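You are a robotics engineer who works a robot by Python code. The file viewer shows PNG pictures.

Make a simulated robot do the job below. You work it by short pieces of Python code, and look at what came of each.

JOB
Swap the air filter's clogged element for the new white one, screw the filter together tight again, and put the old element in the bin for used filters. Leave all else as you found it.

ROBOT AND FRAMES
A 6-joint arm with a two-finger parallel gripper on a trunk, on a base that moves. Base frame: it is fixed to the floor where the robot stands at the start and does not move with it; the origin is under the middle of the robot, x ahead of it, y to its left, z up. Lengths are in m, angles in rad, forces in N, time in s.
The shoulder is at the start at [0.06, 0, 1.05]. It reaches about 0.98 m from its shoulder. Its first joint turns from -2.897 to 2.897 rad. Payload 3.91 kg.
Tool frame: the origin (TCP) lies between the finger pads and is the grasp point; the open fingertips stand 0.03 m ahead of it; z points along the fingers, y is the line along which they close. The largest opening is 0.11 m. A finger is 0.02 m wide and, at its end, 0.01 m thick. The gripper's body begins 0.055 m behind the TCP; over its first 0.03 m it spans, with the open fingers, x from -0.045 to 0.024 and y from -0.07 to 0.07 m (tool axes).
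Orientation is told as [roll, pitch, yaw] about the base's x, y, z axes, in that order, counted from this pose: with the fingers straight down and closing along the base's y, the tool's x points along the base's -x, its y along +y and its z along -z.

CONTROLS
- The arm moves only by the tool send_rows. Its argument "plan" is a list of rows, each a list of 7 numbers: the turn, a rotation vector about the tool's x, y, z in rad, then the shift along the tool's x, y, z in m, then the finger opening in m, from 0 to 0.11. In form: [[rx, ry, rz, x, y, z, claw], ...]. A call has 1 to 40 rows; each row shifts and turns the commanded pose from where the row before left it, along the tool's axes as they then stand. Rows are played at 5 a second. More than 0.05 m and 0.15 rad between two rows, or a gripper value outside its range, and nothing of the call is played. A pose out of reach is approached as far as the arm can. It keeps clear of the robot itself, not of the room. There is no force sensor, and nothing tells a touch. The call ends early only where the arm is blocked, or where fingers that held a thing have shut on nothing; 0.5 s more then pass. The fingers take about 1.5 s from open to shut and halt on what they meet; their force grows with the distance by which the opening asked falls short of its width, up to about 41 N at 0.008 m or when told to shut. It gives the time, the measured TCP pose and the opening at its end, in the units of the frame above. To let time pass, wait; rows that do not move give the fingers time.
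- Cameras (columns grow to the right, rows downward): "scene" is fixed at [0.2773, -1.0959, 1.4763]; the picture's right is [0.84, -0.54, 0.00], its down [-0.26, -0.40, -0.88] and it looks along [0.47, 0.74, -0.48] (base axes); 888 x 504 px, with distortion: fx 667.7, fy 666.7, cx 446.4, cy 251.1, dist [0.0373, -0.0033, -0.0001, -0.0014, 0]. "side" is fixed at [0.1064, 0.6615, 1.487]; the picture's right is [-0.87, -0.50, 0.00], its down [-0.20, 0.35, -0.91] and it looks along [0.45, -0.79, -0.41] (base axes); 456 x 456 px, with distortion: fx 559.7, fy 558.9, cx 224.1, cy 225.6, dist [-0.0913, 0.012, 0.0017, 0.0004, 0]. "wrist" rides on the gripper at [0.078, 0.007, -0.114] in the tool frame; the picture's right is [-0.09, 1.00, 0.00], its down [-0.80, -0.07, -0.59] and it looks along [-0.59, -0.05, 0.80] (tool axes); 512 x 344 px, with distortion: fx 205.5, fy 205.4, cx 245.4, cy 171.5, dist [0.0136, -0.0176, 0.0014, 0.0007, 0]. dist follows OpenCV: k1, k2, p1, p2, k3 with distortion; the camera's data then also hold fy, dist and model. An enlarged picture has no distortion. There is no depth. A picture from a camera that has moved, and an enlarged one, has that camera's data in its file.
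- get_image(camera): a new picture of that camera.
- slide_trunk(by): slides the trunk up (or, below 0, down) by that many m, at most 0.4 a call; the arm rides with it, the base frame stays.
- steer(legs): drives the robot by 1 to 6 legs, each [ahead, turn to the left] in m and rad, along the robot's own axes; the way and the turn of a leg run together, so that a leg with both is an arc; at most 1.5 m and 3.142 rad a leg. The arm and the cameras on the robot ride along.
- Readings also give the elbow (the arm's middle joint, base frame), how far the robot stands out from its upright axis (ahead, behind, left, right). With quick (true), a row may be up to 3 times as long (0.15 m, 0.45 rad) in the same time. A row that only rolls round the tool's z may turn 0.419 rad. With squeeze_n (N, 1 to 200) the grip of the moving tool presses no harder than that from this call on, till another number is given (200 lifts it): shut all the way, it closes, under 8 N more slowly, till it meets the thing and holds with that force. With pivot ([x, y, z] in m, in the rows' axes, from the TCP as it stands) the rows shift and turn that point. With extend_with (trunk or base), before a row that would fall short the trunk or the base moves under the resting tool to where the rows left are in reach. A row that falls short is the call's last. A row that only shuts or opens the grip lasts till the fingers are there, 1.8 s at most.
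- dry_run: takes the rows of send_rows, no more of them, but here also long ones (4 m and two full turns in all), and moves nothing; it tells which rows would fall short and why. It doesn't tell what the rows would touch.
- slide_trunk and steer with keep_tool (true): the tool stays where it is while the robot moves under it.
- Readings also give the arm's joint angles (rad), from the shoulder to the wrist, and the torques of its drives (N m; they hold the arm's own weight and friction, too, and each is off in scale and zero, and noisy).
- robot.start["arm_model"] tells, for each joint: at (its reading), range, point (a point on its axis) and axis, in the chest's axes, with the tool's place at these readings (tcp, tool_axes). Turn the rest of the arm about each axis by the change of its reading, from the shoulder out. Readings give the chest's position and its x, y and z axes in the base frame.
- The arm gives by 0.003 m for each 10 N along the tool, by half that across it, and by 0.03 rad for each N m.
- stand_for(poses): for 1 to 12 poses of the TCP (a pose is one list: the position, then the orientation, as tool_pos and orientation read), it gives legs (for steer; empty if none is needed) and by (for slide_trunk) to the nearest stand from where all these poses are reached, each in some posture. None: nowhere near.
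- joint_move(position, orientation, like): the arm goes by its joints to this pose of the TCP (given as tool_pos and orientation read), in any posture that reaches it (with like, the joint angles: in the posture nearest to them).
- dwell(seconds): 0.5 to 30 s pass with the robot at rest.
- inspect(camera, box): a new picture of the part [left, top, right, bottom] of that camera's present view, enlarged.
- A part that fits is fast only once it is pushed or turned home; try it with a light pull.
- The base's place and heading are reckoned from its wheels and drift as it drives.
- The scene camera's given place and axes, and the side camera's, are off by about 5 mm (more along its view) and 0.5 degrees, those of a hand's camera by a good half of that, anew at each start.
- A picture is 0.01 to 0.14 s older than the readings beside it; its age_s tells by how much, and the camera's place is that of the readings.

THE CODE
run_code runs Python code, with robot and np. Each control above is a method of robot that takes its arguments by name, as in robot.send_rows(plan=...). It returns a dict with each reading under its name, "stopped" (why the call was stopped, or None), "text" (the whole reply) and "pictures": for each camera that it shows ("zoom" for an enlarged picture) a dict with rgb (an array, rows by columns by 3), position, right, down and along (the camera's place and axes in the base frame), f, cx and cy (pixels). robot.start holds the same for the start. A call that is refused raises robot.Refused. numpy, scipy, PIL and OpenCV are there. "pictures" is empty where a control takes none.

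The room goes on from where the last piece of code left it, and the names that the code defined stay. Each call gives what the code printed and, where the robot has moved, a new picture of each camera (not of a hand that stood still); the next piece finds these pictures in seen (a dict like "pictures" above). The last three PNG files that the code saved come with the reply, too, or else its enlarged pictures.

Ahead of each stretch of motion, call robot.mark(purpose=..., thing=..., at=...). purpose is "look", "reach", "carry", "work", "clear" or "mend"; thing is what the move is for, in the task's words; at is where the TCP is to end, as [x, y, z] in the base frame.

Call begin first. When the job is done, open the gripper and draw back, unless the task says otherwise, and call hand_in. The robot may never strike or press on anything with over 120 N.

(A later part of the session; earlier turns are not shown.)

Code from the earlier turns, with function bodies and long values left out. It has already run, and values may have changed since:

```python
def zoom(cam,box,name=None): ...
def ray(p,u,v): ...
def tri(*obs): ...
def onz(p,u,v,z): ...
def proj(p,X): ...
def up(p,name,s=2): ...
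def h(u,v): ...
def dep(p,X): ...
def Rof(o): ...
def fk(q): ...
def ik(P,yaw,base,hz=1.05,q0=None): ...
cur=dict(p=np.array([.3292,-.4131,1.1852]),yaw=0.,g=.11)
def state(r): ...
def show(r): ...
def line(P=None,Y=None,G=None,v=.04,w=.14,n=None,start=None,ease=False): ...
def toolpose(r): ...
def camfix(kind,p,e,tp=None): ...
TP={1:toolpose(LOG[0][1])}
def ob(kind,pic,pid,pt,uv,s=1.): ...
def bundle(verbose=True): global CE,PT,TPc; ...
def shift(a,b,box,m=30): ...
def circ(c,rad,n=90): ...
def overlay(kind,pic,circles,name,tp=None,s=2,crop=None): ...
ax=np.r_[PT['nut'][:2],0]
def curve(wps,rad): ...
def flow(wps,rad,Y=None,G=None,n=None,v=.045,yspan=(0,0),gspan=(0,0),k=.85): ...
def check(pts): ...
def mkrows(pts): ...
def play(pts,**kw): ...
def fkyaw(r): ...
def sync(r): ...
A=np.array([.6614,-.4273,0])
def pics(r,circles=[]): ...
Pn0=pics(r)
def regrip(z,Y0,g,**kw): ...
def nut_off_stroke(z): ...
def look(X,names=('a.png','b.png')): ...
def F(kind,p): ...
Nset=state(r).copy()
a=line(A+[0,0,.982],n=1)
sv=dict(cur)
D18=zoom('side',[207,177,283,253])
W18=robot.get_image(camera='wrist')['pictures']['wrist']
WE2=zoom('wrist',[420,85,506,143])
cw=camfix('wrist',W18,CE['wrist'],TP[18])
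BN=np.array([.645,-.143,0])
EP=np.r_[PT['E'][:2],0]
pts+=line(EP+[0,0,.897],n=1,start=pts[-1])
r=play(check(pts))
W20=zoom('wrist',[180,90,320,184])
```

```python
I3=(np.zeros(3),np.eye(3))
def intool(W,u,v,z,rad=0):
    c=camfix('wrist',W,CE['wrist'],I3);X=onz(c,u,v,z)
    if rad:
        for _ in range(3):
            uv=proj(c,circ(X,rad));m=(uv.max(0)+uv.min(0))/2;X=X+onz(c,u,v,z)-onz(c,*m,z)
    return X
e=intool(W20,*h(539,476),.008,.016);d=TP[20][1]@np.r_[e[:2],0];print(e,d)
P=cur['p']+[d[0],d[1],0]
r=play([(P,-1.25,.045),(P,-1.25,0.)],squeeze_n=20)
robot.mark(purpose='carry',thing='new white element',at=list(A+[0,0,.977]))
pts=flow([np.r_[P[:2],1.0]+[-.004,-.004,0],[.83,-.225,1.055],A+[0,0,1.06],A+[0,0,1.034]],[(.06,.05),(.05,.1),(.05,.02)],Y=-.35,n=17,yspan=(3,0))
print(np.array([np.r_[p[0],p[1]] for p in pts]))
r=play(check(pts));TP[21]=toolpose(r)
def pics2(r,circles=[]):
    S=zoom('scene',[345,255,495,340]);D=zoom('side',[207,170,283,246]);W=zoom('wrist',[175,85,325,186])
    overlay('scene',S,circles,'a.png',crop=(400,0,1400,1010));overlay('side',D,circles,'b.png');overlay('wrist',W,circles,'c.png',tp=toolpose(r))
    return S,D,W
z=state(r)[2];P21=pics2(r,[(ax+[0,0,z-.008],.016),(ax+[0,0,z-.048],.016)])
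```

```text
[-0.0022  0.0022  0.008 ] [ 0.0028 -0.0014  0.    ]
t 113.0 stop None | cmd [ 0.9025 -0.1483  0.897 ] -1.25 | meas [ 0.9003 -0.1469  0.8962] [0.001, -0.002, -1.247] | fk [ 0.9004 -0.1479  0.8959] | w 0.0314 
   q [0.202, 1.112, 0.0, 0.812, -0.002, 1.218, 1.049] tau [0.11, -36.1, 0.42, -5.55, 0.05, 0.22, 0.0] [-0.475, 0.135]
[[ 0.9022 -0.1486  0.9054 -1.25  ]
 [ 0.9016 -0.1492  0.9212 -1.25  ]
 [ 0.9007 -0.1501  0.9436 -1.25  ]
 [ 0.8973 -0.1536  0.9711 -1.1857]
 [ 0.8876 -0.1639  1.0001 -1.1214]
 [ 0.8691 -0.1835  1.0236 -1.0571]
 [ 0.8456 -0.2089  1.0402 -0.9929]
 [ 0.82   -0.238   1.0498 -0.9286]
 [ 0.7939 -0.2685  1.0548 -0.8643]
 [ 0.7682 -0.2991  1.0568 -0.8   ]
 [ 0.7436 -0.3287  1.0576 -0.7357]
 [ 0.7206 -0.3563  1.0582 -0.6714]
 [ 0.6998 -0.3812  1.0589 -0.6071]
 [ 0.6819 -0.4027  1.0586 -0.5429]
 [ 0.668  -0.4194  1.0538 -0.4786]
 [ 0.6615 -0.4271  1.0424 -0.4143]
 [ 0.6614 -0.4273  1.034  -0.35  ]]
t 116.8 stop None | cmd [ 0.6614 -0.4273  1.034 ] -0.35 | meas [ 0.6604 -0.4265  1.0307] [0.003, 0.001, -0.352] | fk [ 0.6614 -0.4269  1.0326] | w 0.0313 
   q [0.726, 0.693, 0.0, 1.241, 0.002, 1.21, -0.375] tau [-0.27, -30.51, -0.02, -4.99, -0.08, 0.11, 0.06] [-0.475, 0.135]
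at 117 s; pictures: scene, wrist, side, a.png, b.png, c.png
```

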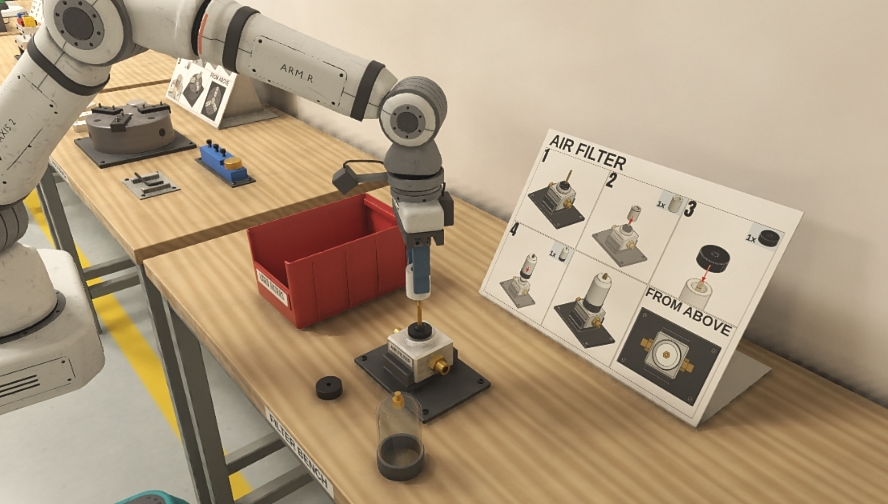

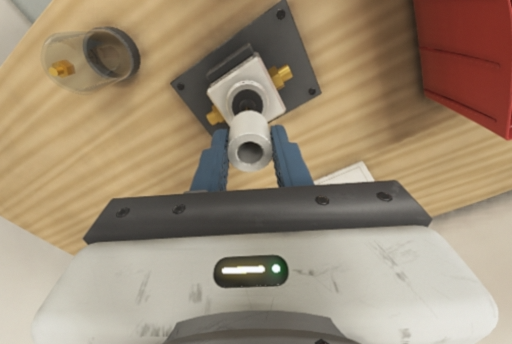

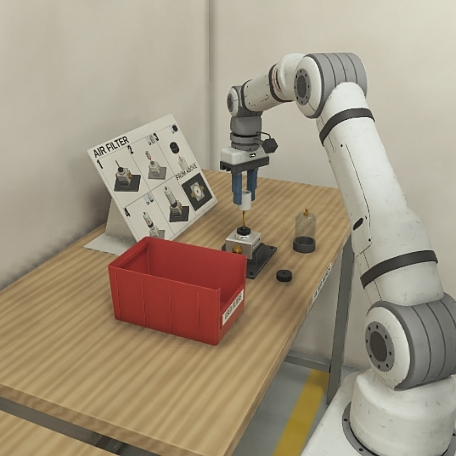

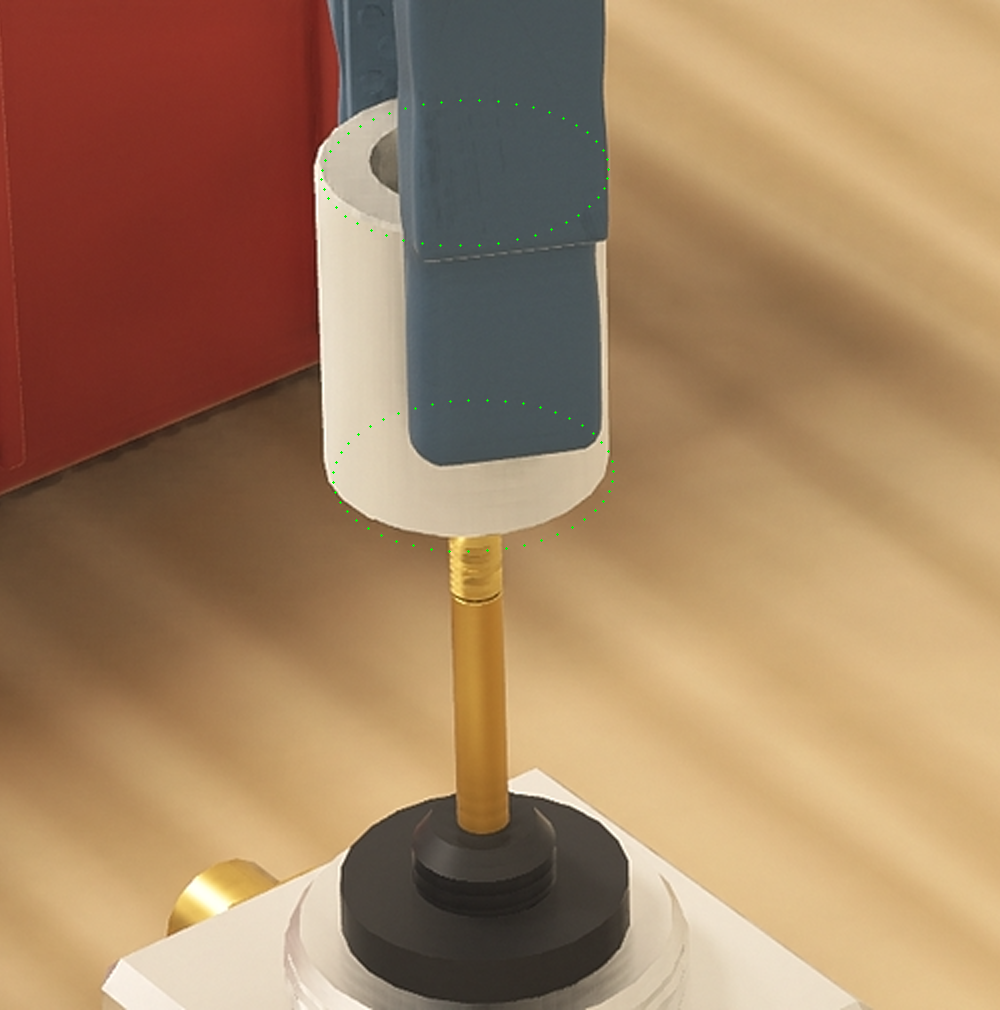

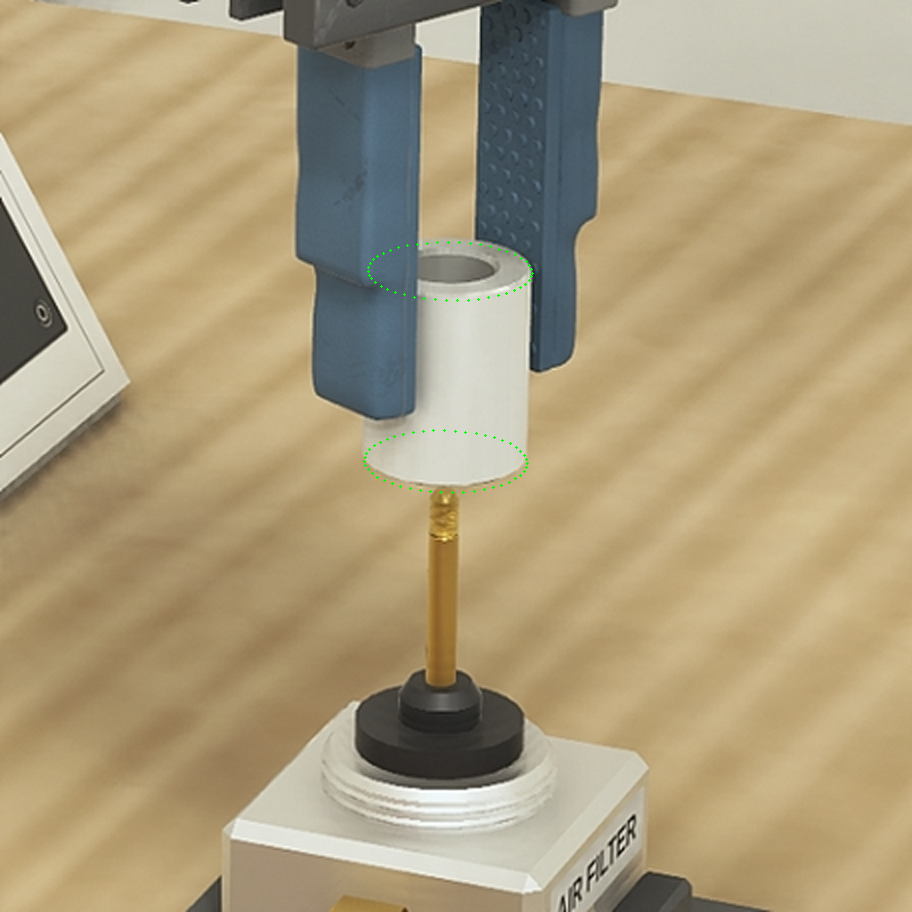

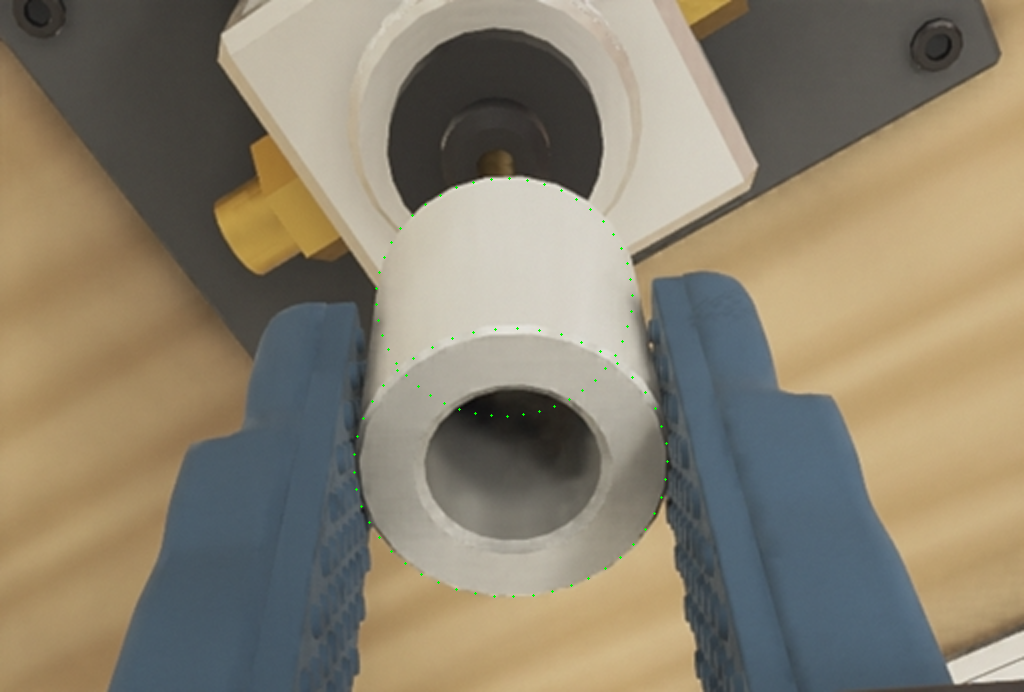

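```python
robot.mark(purpose='carry',thing='new white element',at=list(A+[0,0,.976]))
A2=A+[.0003,-.0004,0]
pts=line(A2+[0,0,.99],n=3);pts+=line(A2+[0,0,.9735],n=4,start=pts[-1])
r=play(pts);P22=pics2(r,[(ax+[0,0,.969],.016),(ax+[0,0,.929],.016)])
```

```text
t 118.4 stop None | cmd [ 0.6617 -0.4277  0.9735] -0.35 | meas [ 0.6617 -0.4276  0.9749] [0.001, -0.003, -0.351] | fk [ 0.662  -0.4289  0.9749] | w 0.0313 
   q [0.728, 0.747, 0.0, 1.306, 0.003, 1.087, -0.377] tau [0.8, -23.01, 0.24, -3.05, -0.52, 0.0, 0.08] [-0.475, 0.135]
at 118 s; pictures: scene, wrist, side, a.png, b.png, c.png
```

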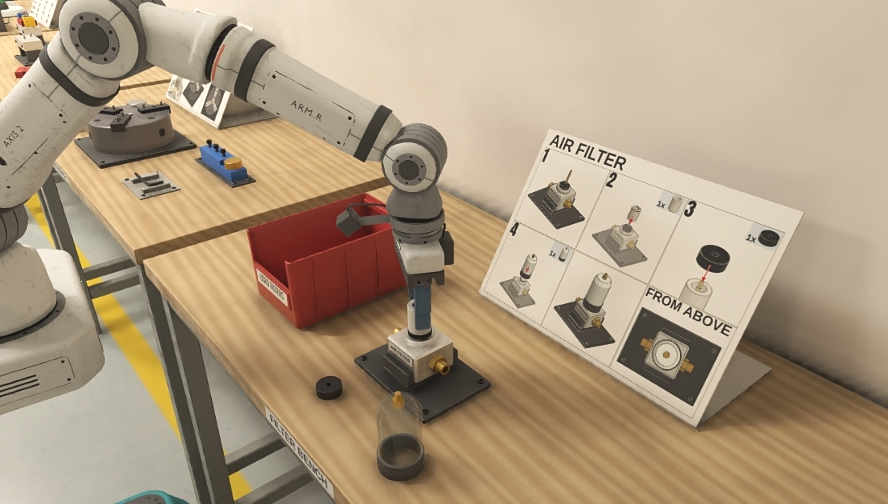

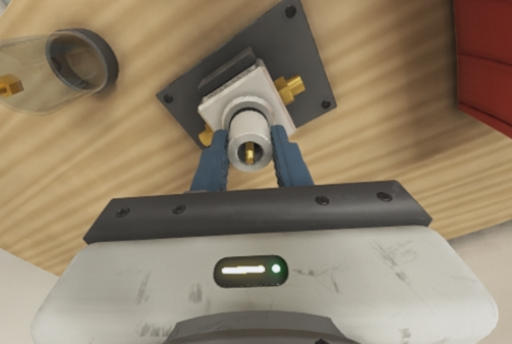

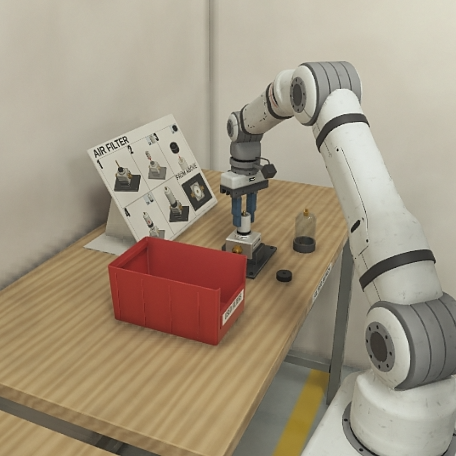

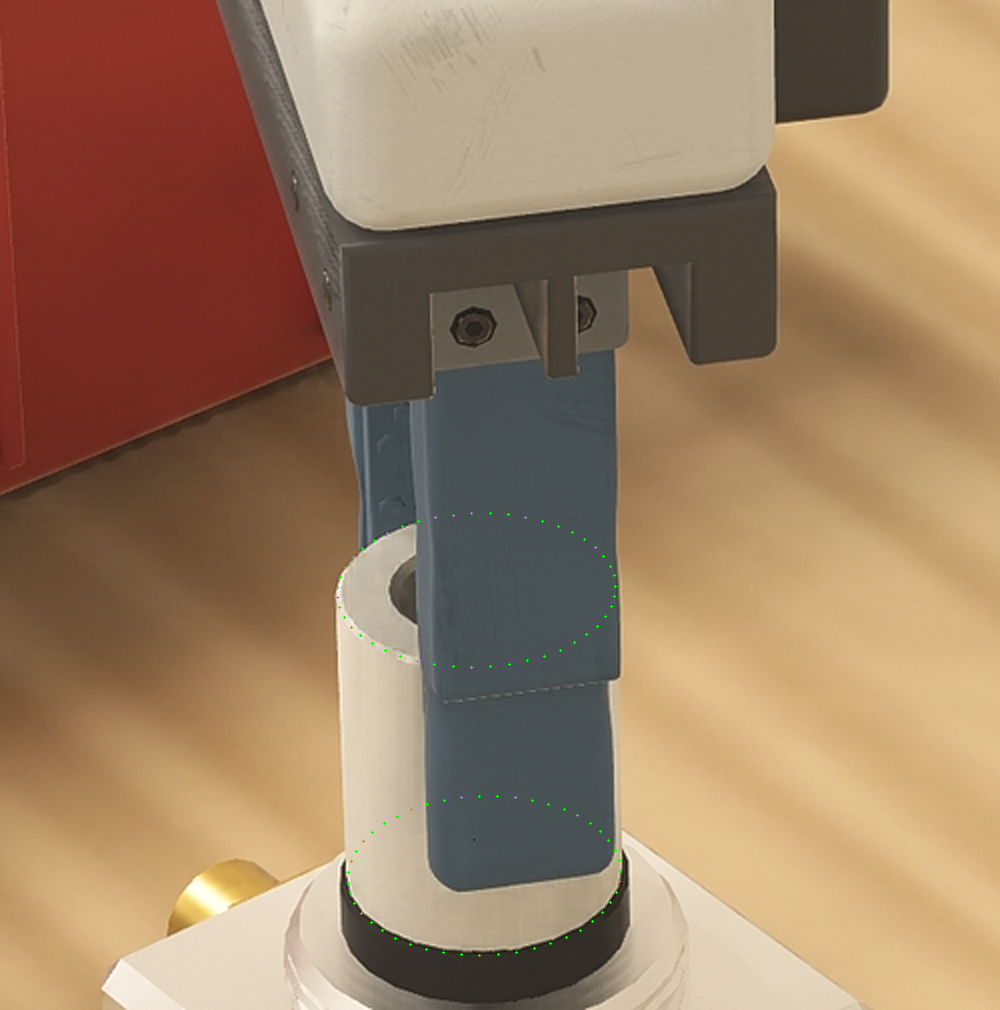

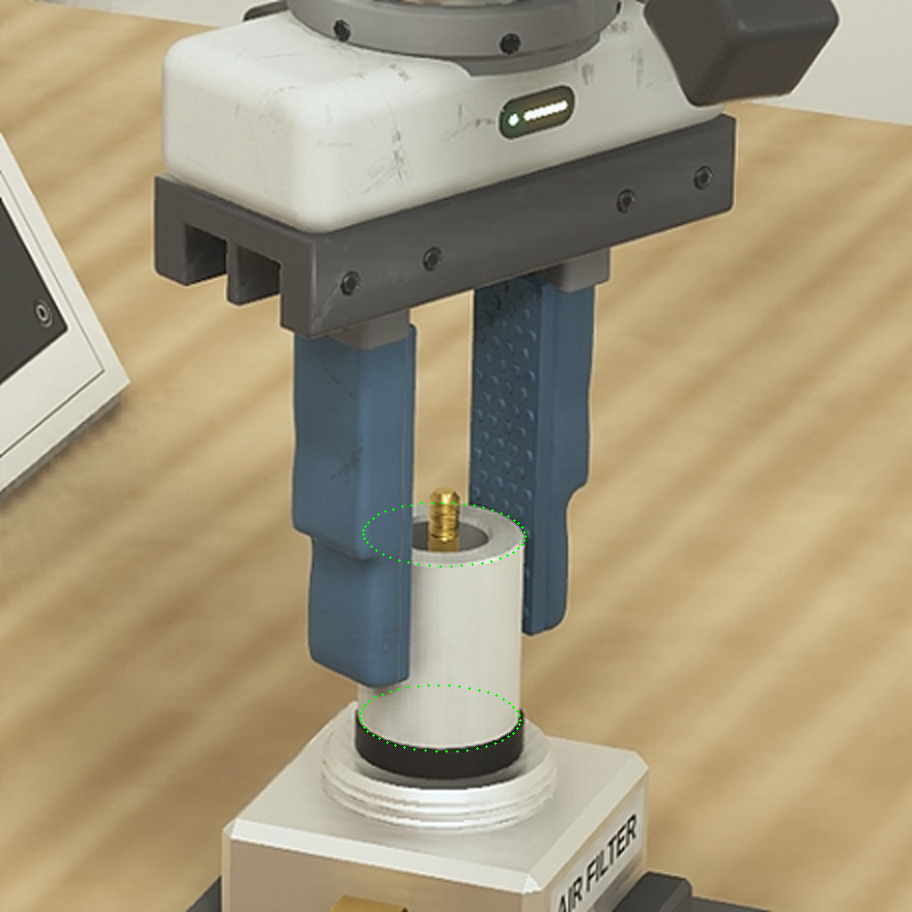

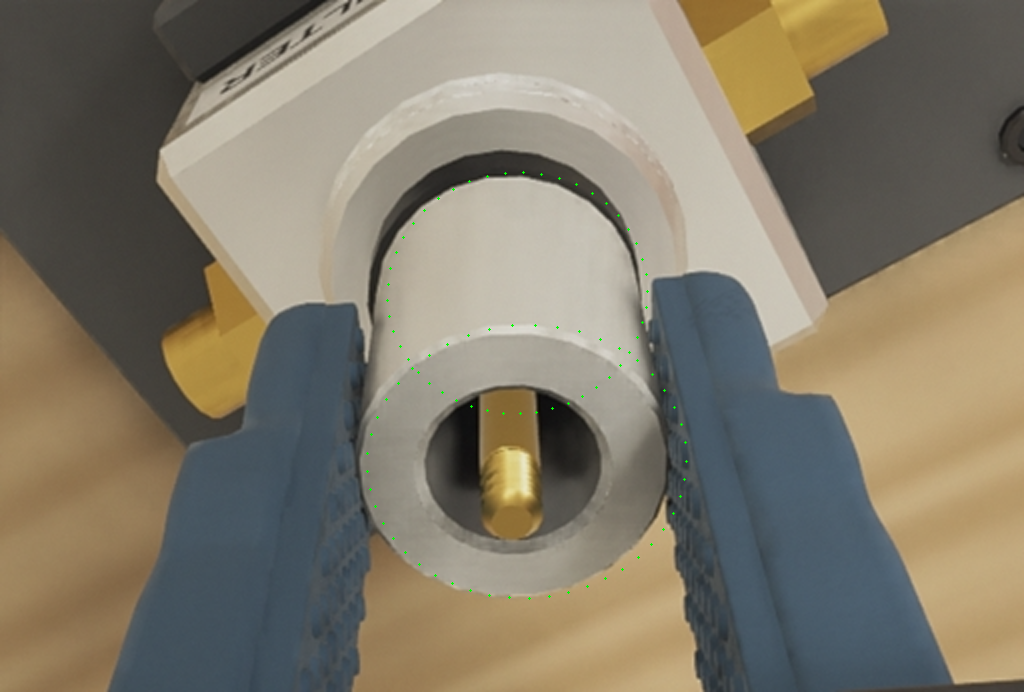

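```python
robot.mark(purpose='clear',thing='new white element',at=list(A+[0,0,1.02]))
r=play(line(G=.056))
NP=np.r_[Nset[:2],0]+[0,.0005,0]
robot.mark(purpose='reach',thing='black nut',at=list(NP+[0,0,.882]))
pts=flow([A2+[0,0,1.035],NP+[0,0,1.035],NP+[0,0,.889]],[(.022,.035),(.06,.08)],Y=1.0,n=12,yspan=(1,1))
pts+=line(NP+[0,0,.883],n=1,start=pts[-1])
r=play(check(pts));TP[23]=toolpose(r)
L23=look(NP+[0,0,.87]);W23=zoom('wrist',[180,90,320,184]);overlay('wrist',W23,[(NP+[0,0,.863],.018)],'c.png',tp=TP[23])
S23=zoom('scene',[345,270,495,355]);overlay('scene',S23,[(ax+[0,0,.969],.016),(ax+[0,0,.9785],.002)],'a.png',crop=(400,0,1400,900));D23=zoom('side',[207,177,283,253])
```

```text
t 119.3 stop None | cmd [ 0.6617 -0.4277  0.9735] -0.35 | meas [ 0.6616 -0.4282  0.9716] [0.003, -0.002, -0.341] | fk [ 0.6618 -0.4287  0.9719] | w 0.0565 
   q [0.728, 0.749, 0.0, 1.311, 0.003, 1.079, -0.386] tau [0.1, -31.16, 0.13, -5.2, 0.0, 0.11, 0.03] [-0.475, 0.135]
t 122.3 stop None | cmd [ 0.5356 -0.3907  0.883 ] 1.0 | meas [ 0.534  -0.3892  0.8823] [0.006, 0.003, 1.003] | fk [ 0.5352 -0.3896  0.8823] | w 0.0565 
   q [0.831, 0.63, 0.0, 1.831, -0.003, 0.686, -1.831] tau [0.75, -25.71, 0.38, -3.39, -0.06, 0.28, 0.04] [-0.475, 0.135]
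at 122 s; pictures: scene, wrist, side, b.png, c.png, a.png
```

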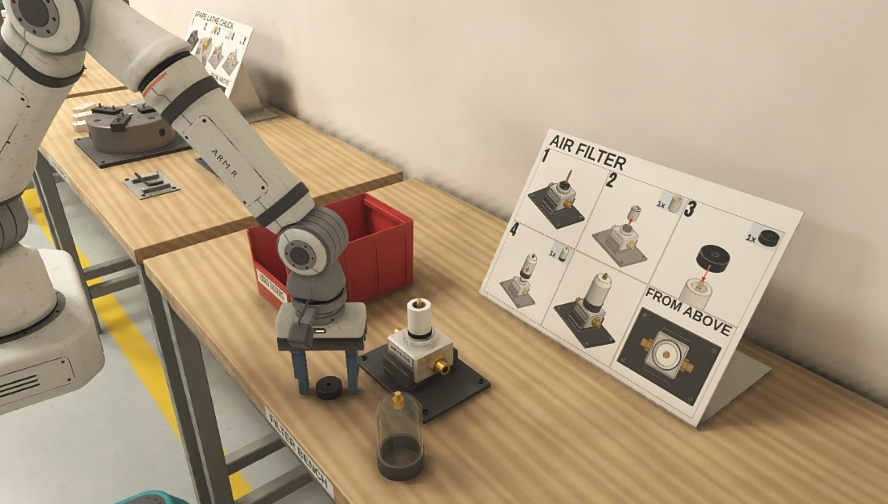

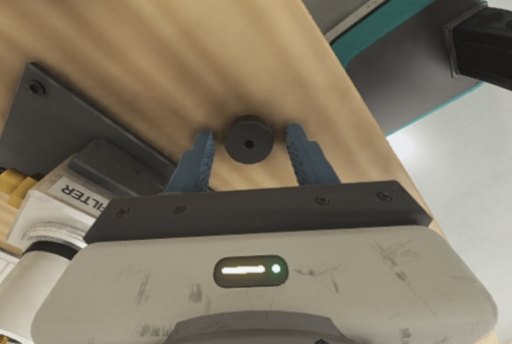

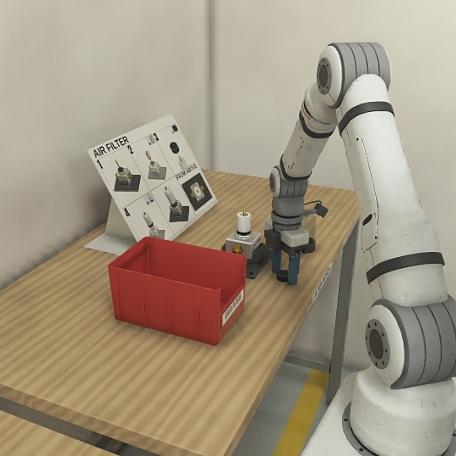

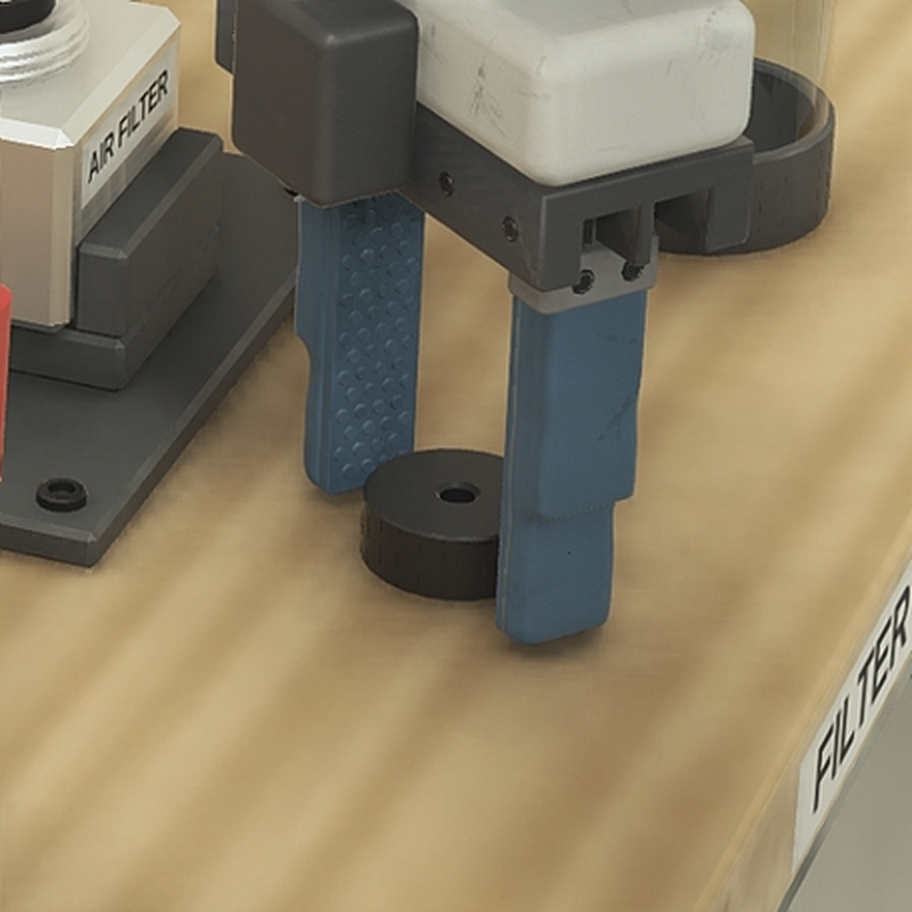

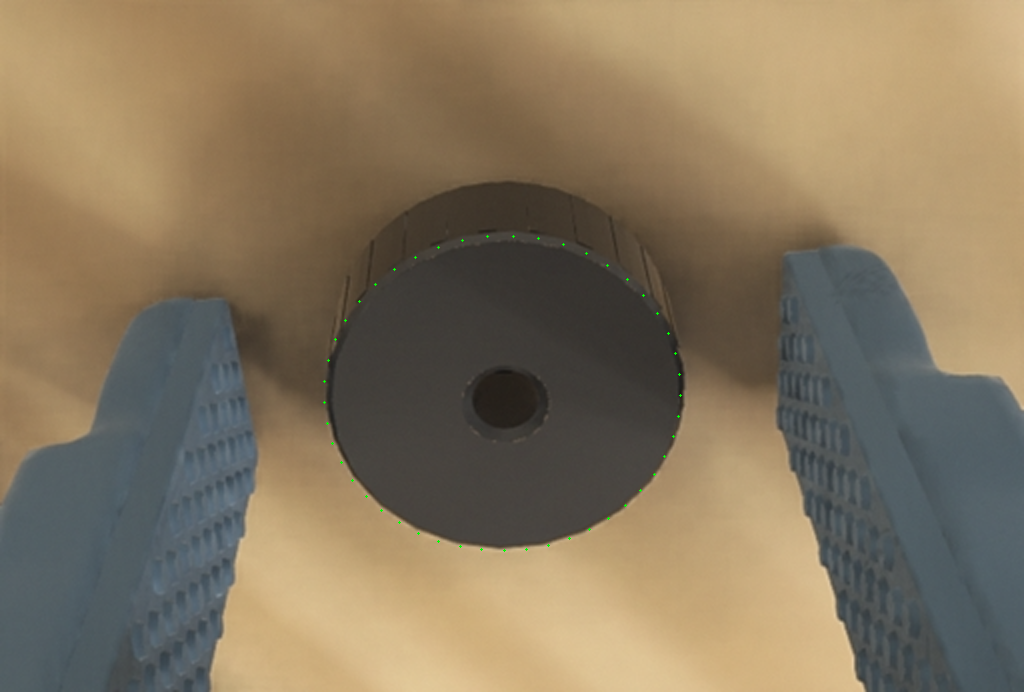

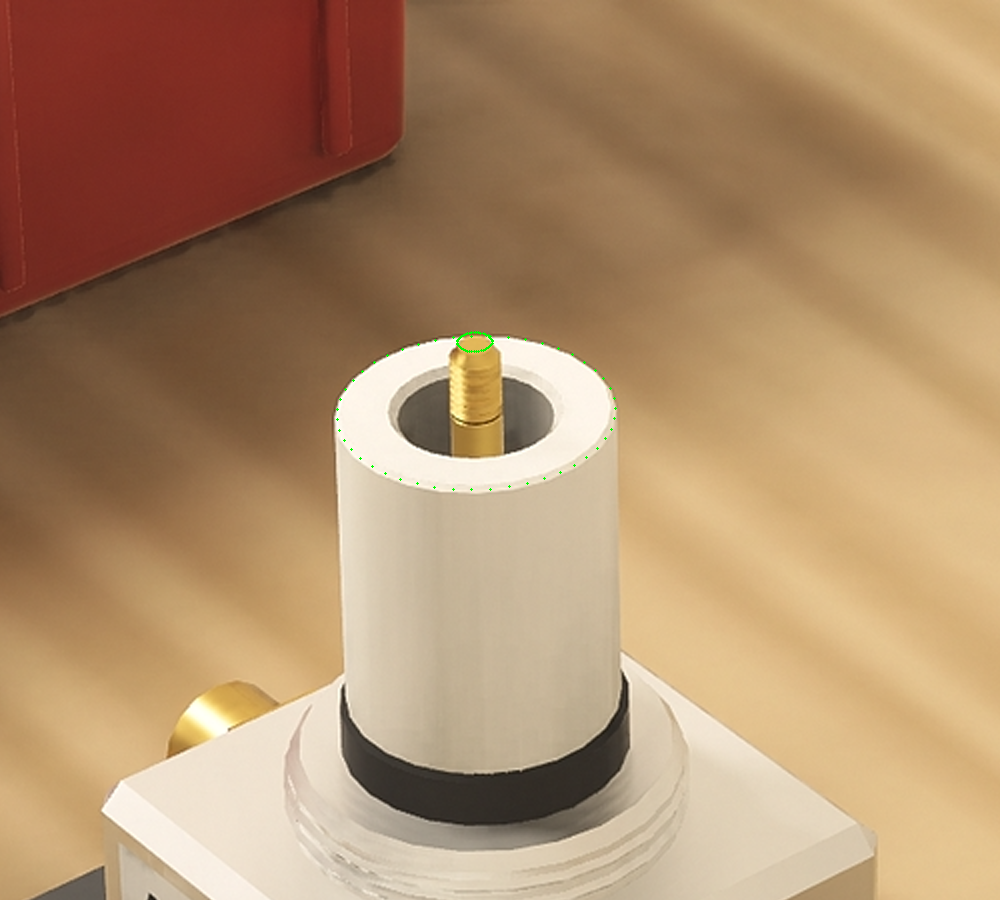

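```python
e=intool(W23,*h(505,390),.0193,.018);d=TP[23][1]@np.r_[e[:2],0];print(e,d)
P=cur['p']+[d[0]*.7,d[1]*.7,-.0005]
r=play([(P,1.0,.046),(P,1.0,0.)],squeeze_n=200);zn=state(r)[2]-.849
robot.mark(purpose='carry',thing='black nut',at=list(A+[0,0,.973+zn]))
pts=flow([np.r_[P[:2],1.04],A+[0,0,1.04],A+[0,0,.985+zn]],[(.08,.06),(.035,.015)],Y=2.2,n=12,yspan=(1,1))
r=play(check(pts));TP[24]=toolpose(r)
z=state(r)[2];P24=pics2(r,[(ax+[0,0,z-zn],.018),(ax+[0,0,z-zn+.014],.018),(ax+[0,0,z-zn+.014],.0043)]);print(zn)
```

```text
[ 0.001  -0.0006  0.0193] [ 0.     -0.0012 -0.    ]
t 123.5 stop None | cmd [ 0.5356 -0.3915  0.8825] 1.0 | meas [ 0.5341 -0.3906  0.8812] [0.007, 0.001, 1.004] | fk [ 0.5352 -0.3911  0.8807] | w 0.0349 
   q [0.833, 0.634, 0.0, 1.829, -0.003, 0.682, -1.833] tau [0.44, -25.95, 0.21, -3.47, 0.05, 0.16, 0.06] [-0.475, 0.135]
t 126.4 stop None | cmd [ 0.6614 -0.4273  1.0167] 2.2 | meas [ 0.663  -0.4265  1.0156] [0.001, -0.004, 2.205] | fk [ 0.6624 -0.4276  1.0149] | w 0.0349 
   q [0.726, 0.71, 0.0, 1.26, 0.002, 1.173, -2.93] tau [0.17, -30.54, 0.56, -5.25, -0.09, 0.2, 0.05] [-0.475, 0.135]
0.031728514777446315
at 126 s; pictures: scene, wrist, side, a.png, b.png, c.png
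```

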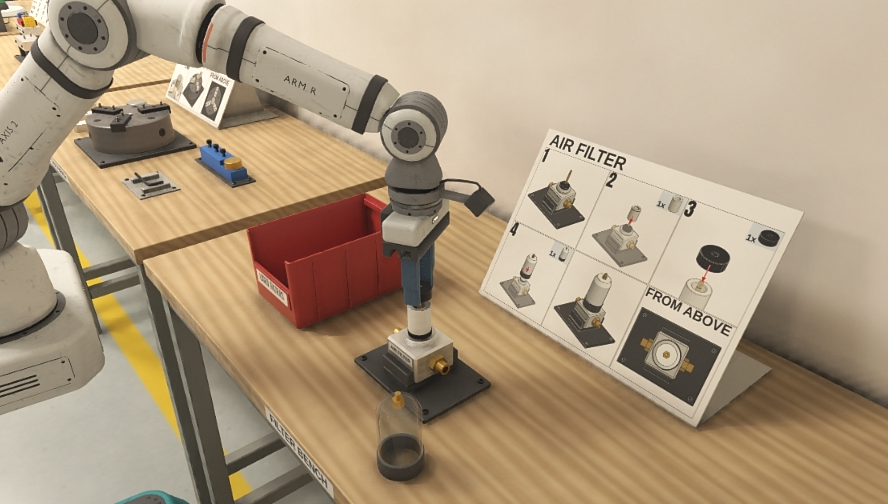

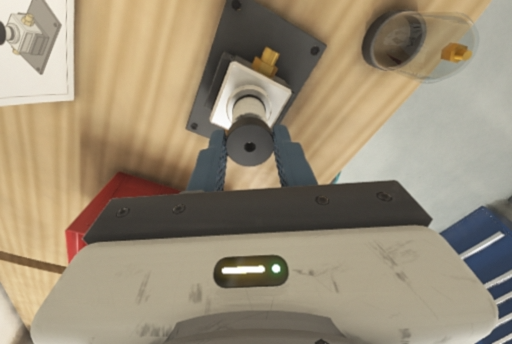

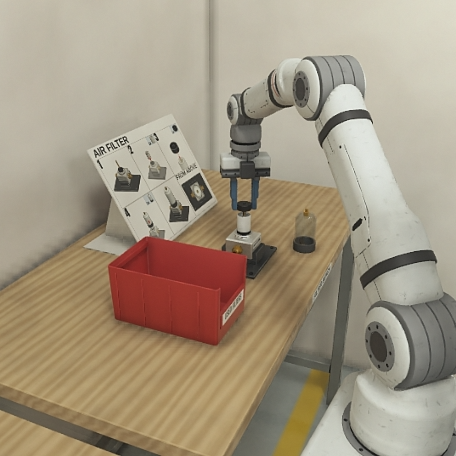

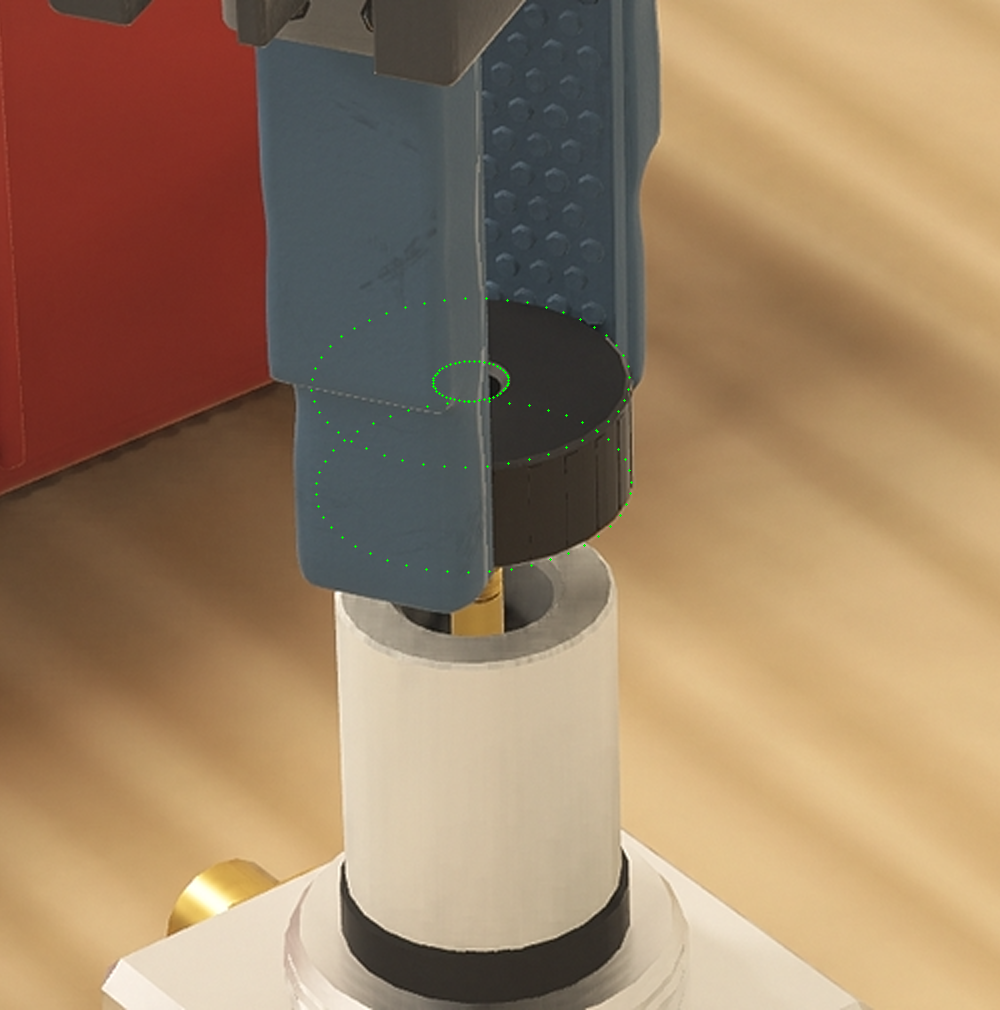

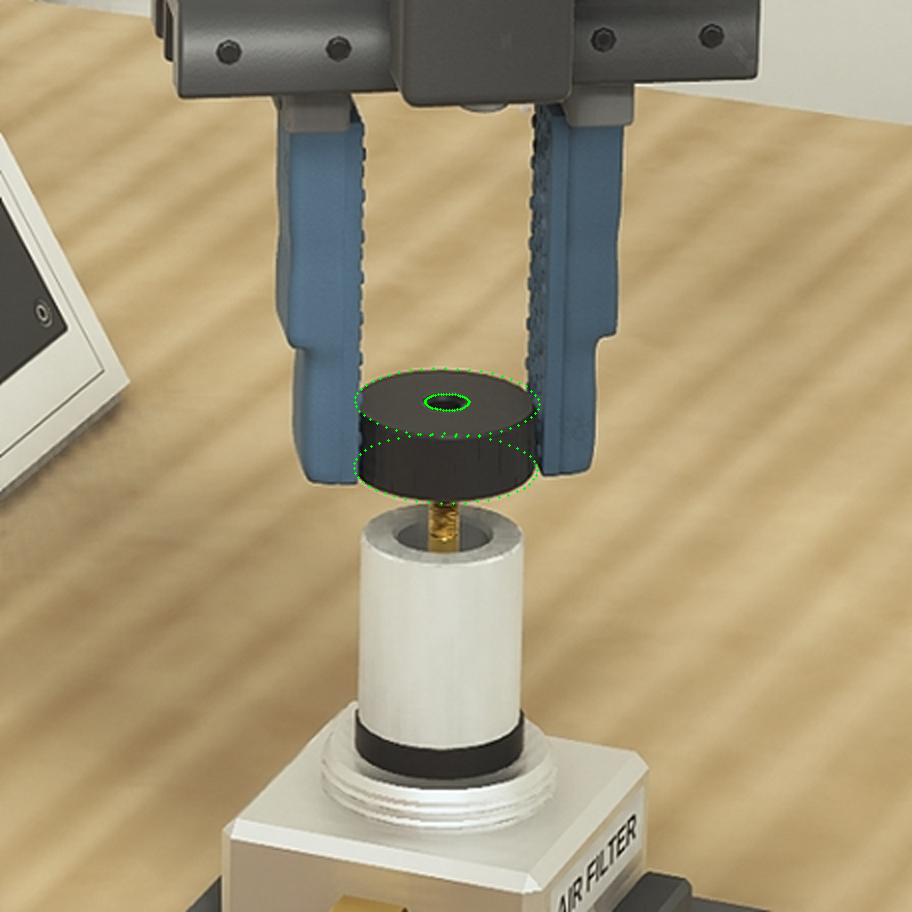

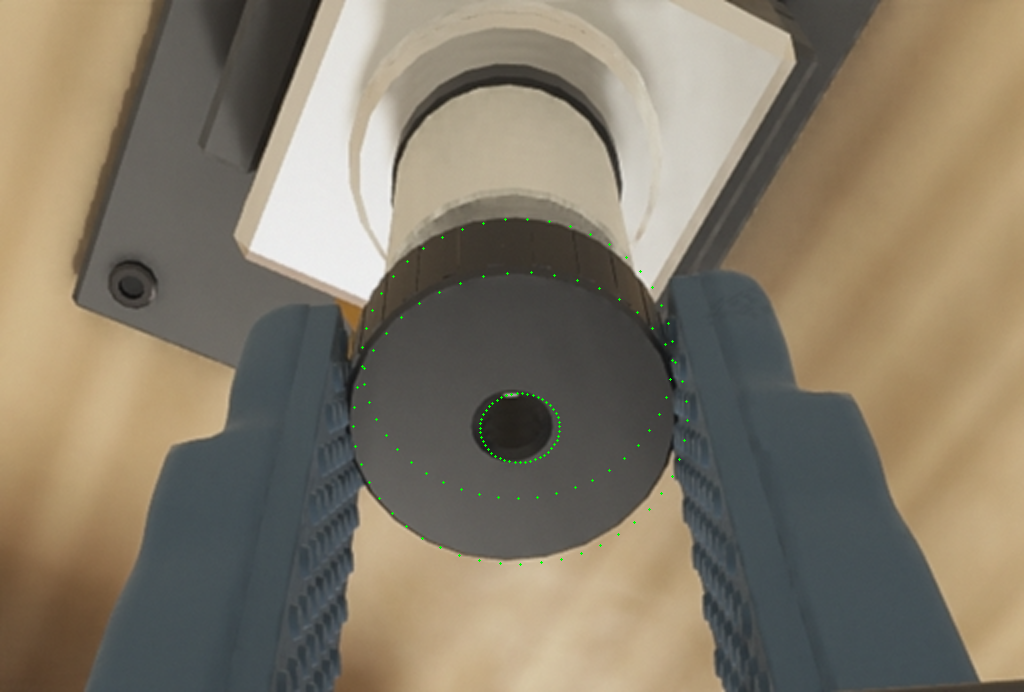

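```python
cur['p'][2]-=.0013
def nutup(r):
    P=pics(r,[(ax+[0,0,.9829],.0182)]);s=shift(Pn0[1],P[1],(205,183,240,200),m=24);print(s);return s['mm_up'],P
pts=line(A+[0,0,1.0027],n=4)
r=play(pts);u,_=nutup(r)
if u<5.2:
    robot.mark(purpose='work',thing='black nut',at=list(A+[0,0,1.0037]))
    r=play(line(A+[0,0,1.0018],Y=-3.5,w=.26));u,_=nutup(r)
```

```text
t 127.3 stop None | cmd [ 0.6614 -0.4273  1.0027] 2.2 | meas [ 0.6608 -0.4277  1.0057] [0.003, -0.002, 2.205] | fk [ 0.6619 -0.4281  1.0041] | w 0.0349 
   q [0.726, 0.719, 0.0, 1.274, -0.002, 1.15, -2.929] tau [0.1, -26.24, 0.2, -3.89, 0.23, 0.5, 0.04] [-0.475, 0.135]
{'du': 0.5, 'dv': -9.5, 'mm_up': np.float64(4.17), 'score': 0.95}
t 132.2 stop None | cmd [ 0.6614 -0.4273  1.0018] -3.5 | meas [ 0.6617 -0.427   1.0049] [0.002, -0.002, 2.791] | fk [ 0.6624 -0.4271  1.0034] | w 0.0349 
   q [0.724, 0.719, 0.0, 1.276, -0.003, 1.148, 2.77] tau [-1.29, -27.84, 0.55, -3.79, 0.61, 0.27, 0.15] [-0.475, 0.135]
{'du': 0.0, 'dv': -7.25, 'mm_up': np.float64(3.18), 'score': 0.99}
at 132 s; pictures: scene, wrist, side, a.png, b.png, c.png
```

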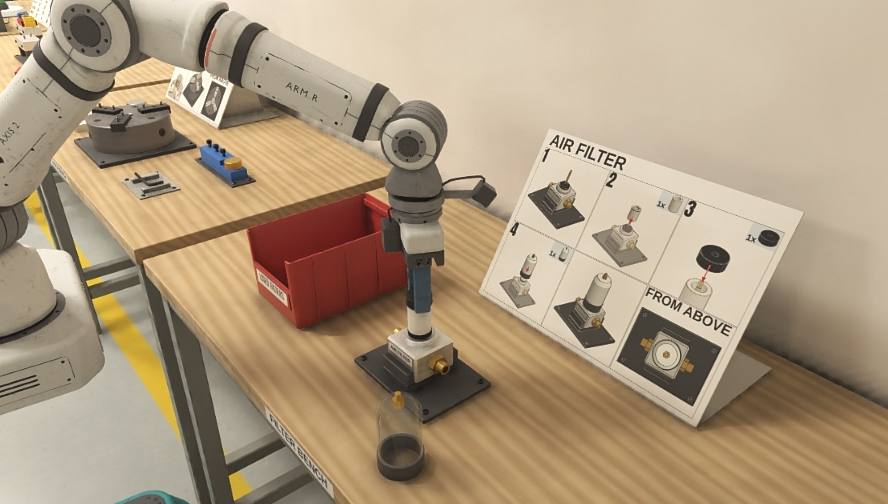

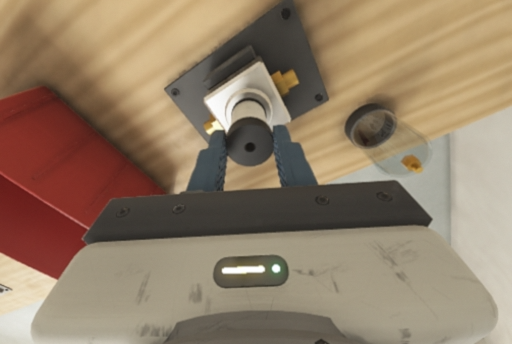

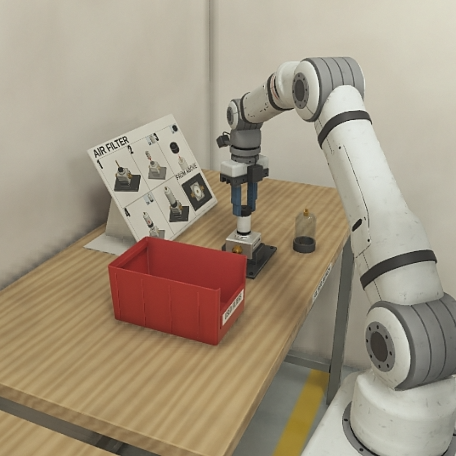

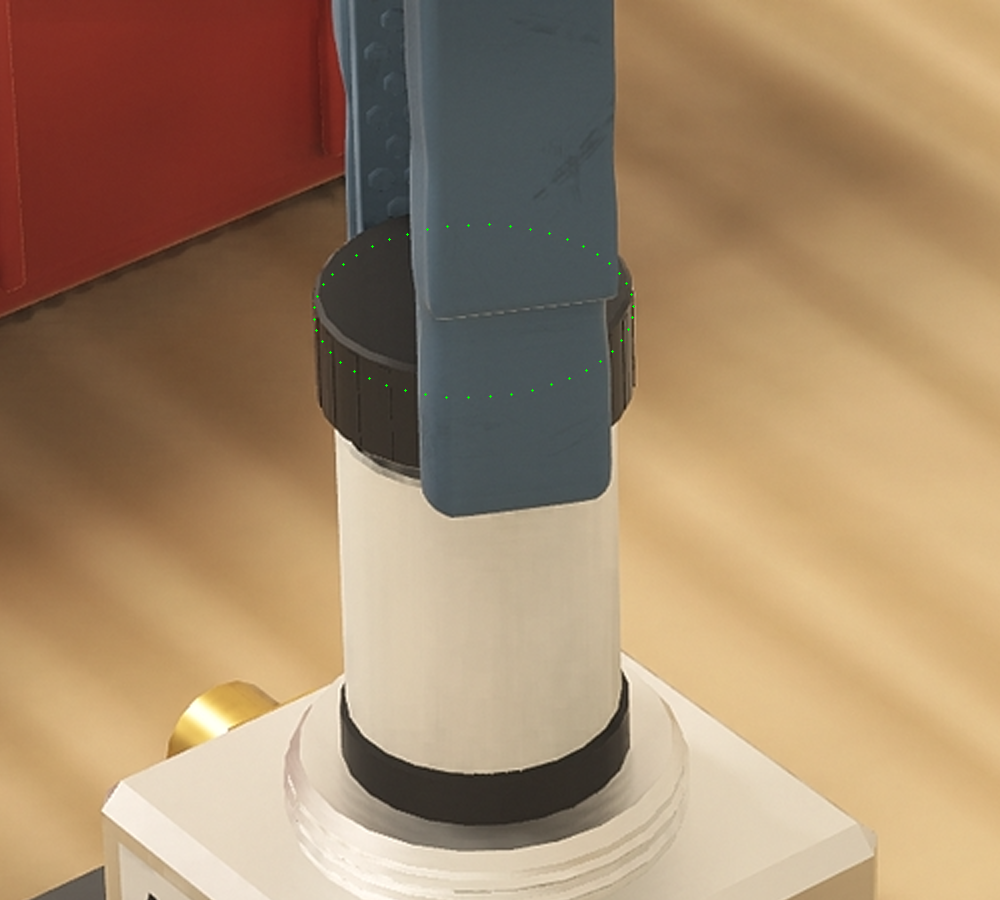

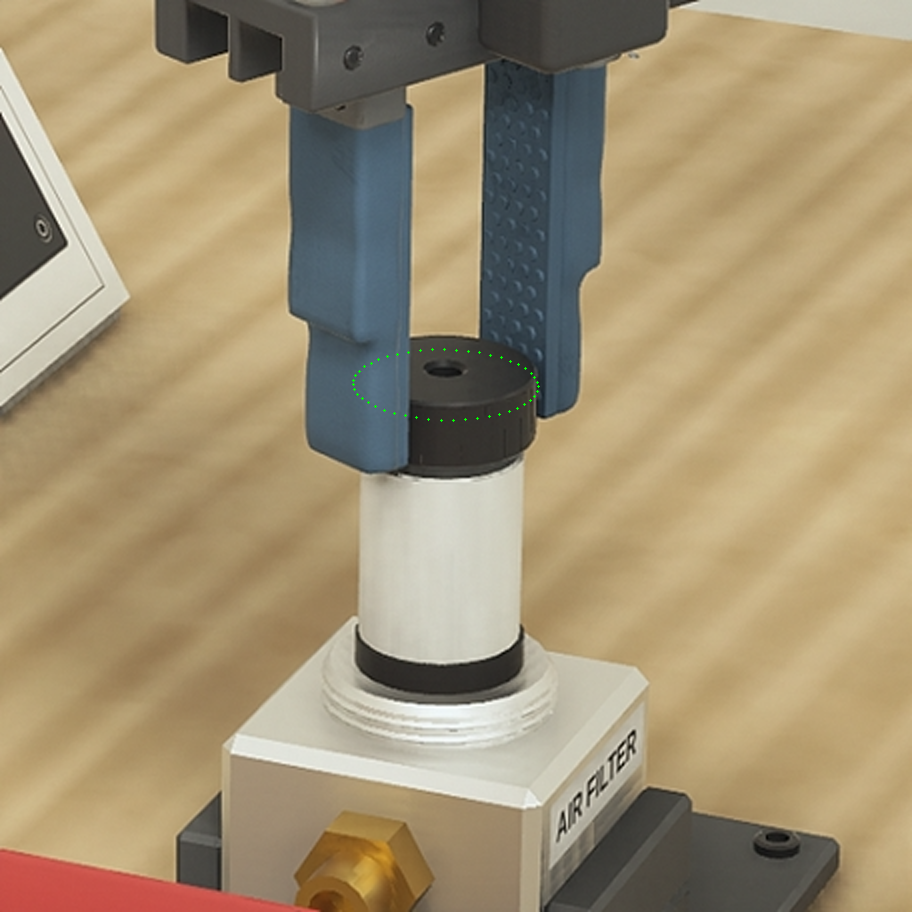

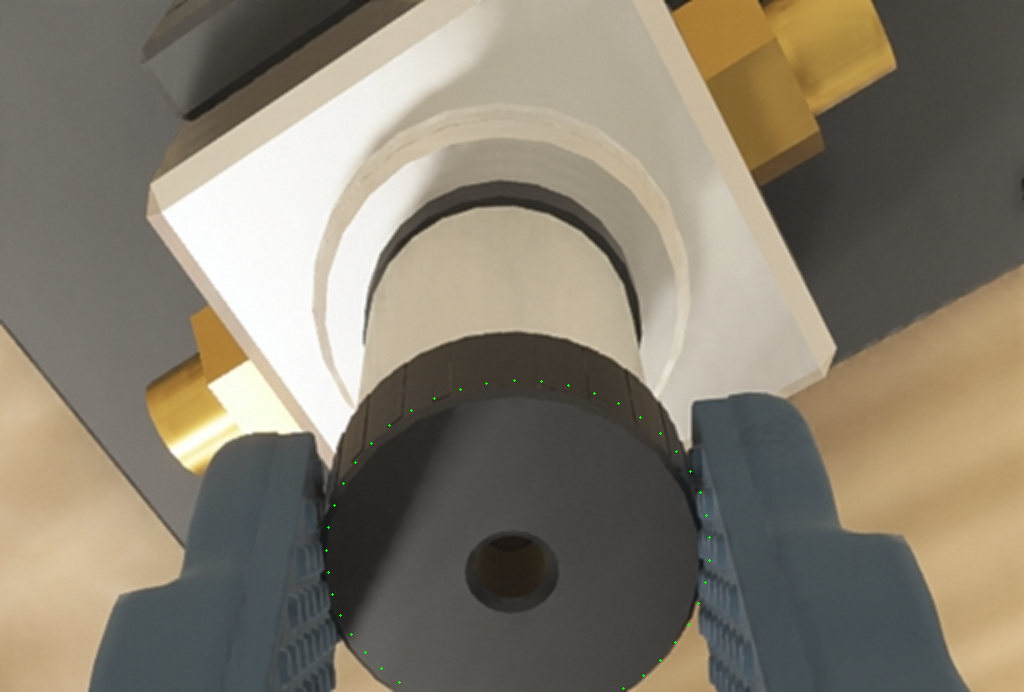

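```python
for z in (1.003,1.0021,1.0012):
    robot.mark(purpose='work',thing='black nut',at=list(A+[0,0,z-.001]))
    r=regrip(z,2.2,.047)
    r=play(line(A+[0,0,z-.001],Y=-3.5,w=.29));u,Pq=nutup(r)
    if u<1.1 or abs(r['joint torques'][6])>.25: break
```

```text
t 136.5 stop None | cmd [ 0.6614 -0.4273  1.003 ] 2.2 | meas [ 0.6612 -0.4266  1.0051] [0.001, -0.005, 2.201] | fk [ 0.6615 -0.4272  1.0041] | w 0.0348 
   q [0.726, 0.719, 0.0, 1.274, 0.0, 1.154, -2.929] tau [0.19, -30.91, 0.48, -4.81, 0.27, 0.02, 0.07] [-0.475, 0.135]
t 140.9 stop None | cmd [ 0.6614 -0.4273  1.002 ] -3.5 | meas [ 0.6611 -0.4264  1.003 ] [0.002, -0.001, 2.785] | fk [ 0.6609 -0.4275  1.0036] | w 0.0348 
   q [0.726, 0.716, 0.0, 1.281, -0.003, 1.145, 2.775] tau [-1.0, -30.17, 0.09, -4.15, 0.42, 0.79, 0.09] [-0.475, 0.135]
{'du': 0.5, 'dv': -5.0, 'mm_up': np.float64(2.19), 'score': 0.95}
t 146.1 stop None | cmd [ 0.6614 -0.4273  1.0021] 2.2 | meas [ 0.6613 -0.4272  1.002 ] [0.0, -0.006, 2.208] | fk [ 0.6615 -0.4267  1.0021] | w 0.0348 
   q [0.726, 0.721, 0.0, 1.276, 0.002, 1.152, -2.936] tau [-1.63, -34.55, 0.63, -6.55, 0.91, -0.01, 0.09] [-0.475, 0.135]
t 150.6 stop None | cmd [ 0.6614 -0.4273  1.0011] -3.5 | meas [ 0.6618 -0.4271  1.0017] [0.0, -0.003, 2.788] | fk [ 0.661  -0.4269  1.0022] | w 0.0348 
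   q [0.726, 0.717, 0.0, 1.283, 0.0, 1.143, 2.768] tau [0.42, -34.11, 0.41, -5.85, 0.26, 0.59, 0.0] [-0.475, 0.135]
{'du': 0.25, 'dv': -3.0, 'mm_up': np.float64(1.32), 'score': 0.98}
t 155.3 stop None | cmd [ 0.6614 -0.4273  1.0012] 2.2 | meas [ 0.6592 -0.4255  1.0017] [0.0, -0.006, 2.207] | fk [ 0.6607 -0.426   1.0022] | w 0.0351 
   q [0.726, 0.717, 0.0, 1.283, 0.002, 1.147, -2.934] tau [-0.97, -31.94, 0.37, -5.58, 0.62, -0.03, 0.04] [-0.475, 0.135]
t 159.8 stop None | cmd [ 0.6614 -0.4273  1.0002] -3.5 | meas [ 0.66   -0.4252  0.999 ] [0.005, -0.003, 2.787] | fk [ 0.6602 -0.4274  1.0015] | w 0.0351 
   q [0.726, 0.717, 0.0, 1.285, -0.005, 1.141, 2.775] tau [-0.26, -32.49, 0.54, -6.93, 0.91, -0.9, 0.05] [-0.475, 0.135]
{'du': 0.25, 'dv': -0.75, 'mm_up': np.float64(0.33), 'score': 0.91}
at 160 s; pictures: scene, wrist, side, a.png, b.png, c.png
```

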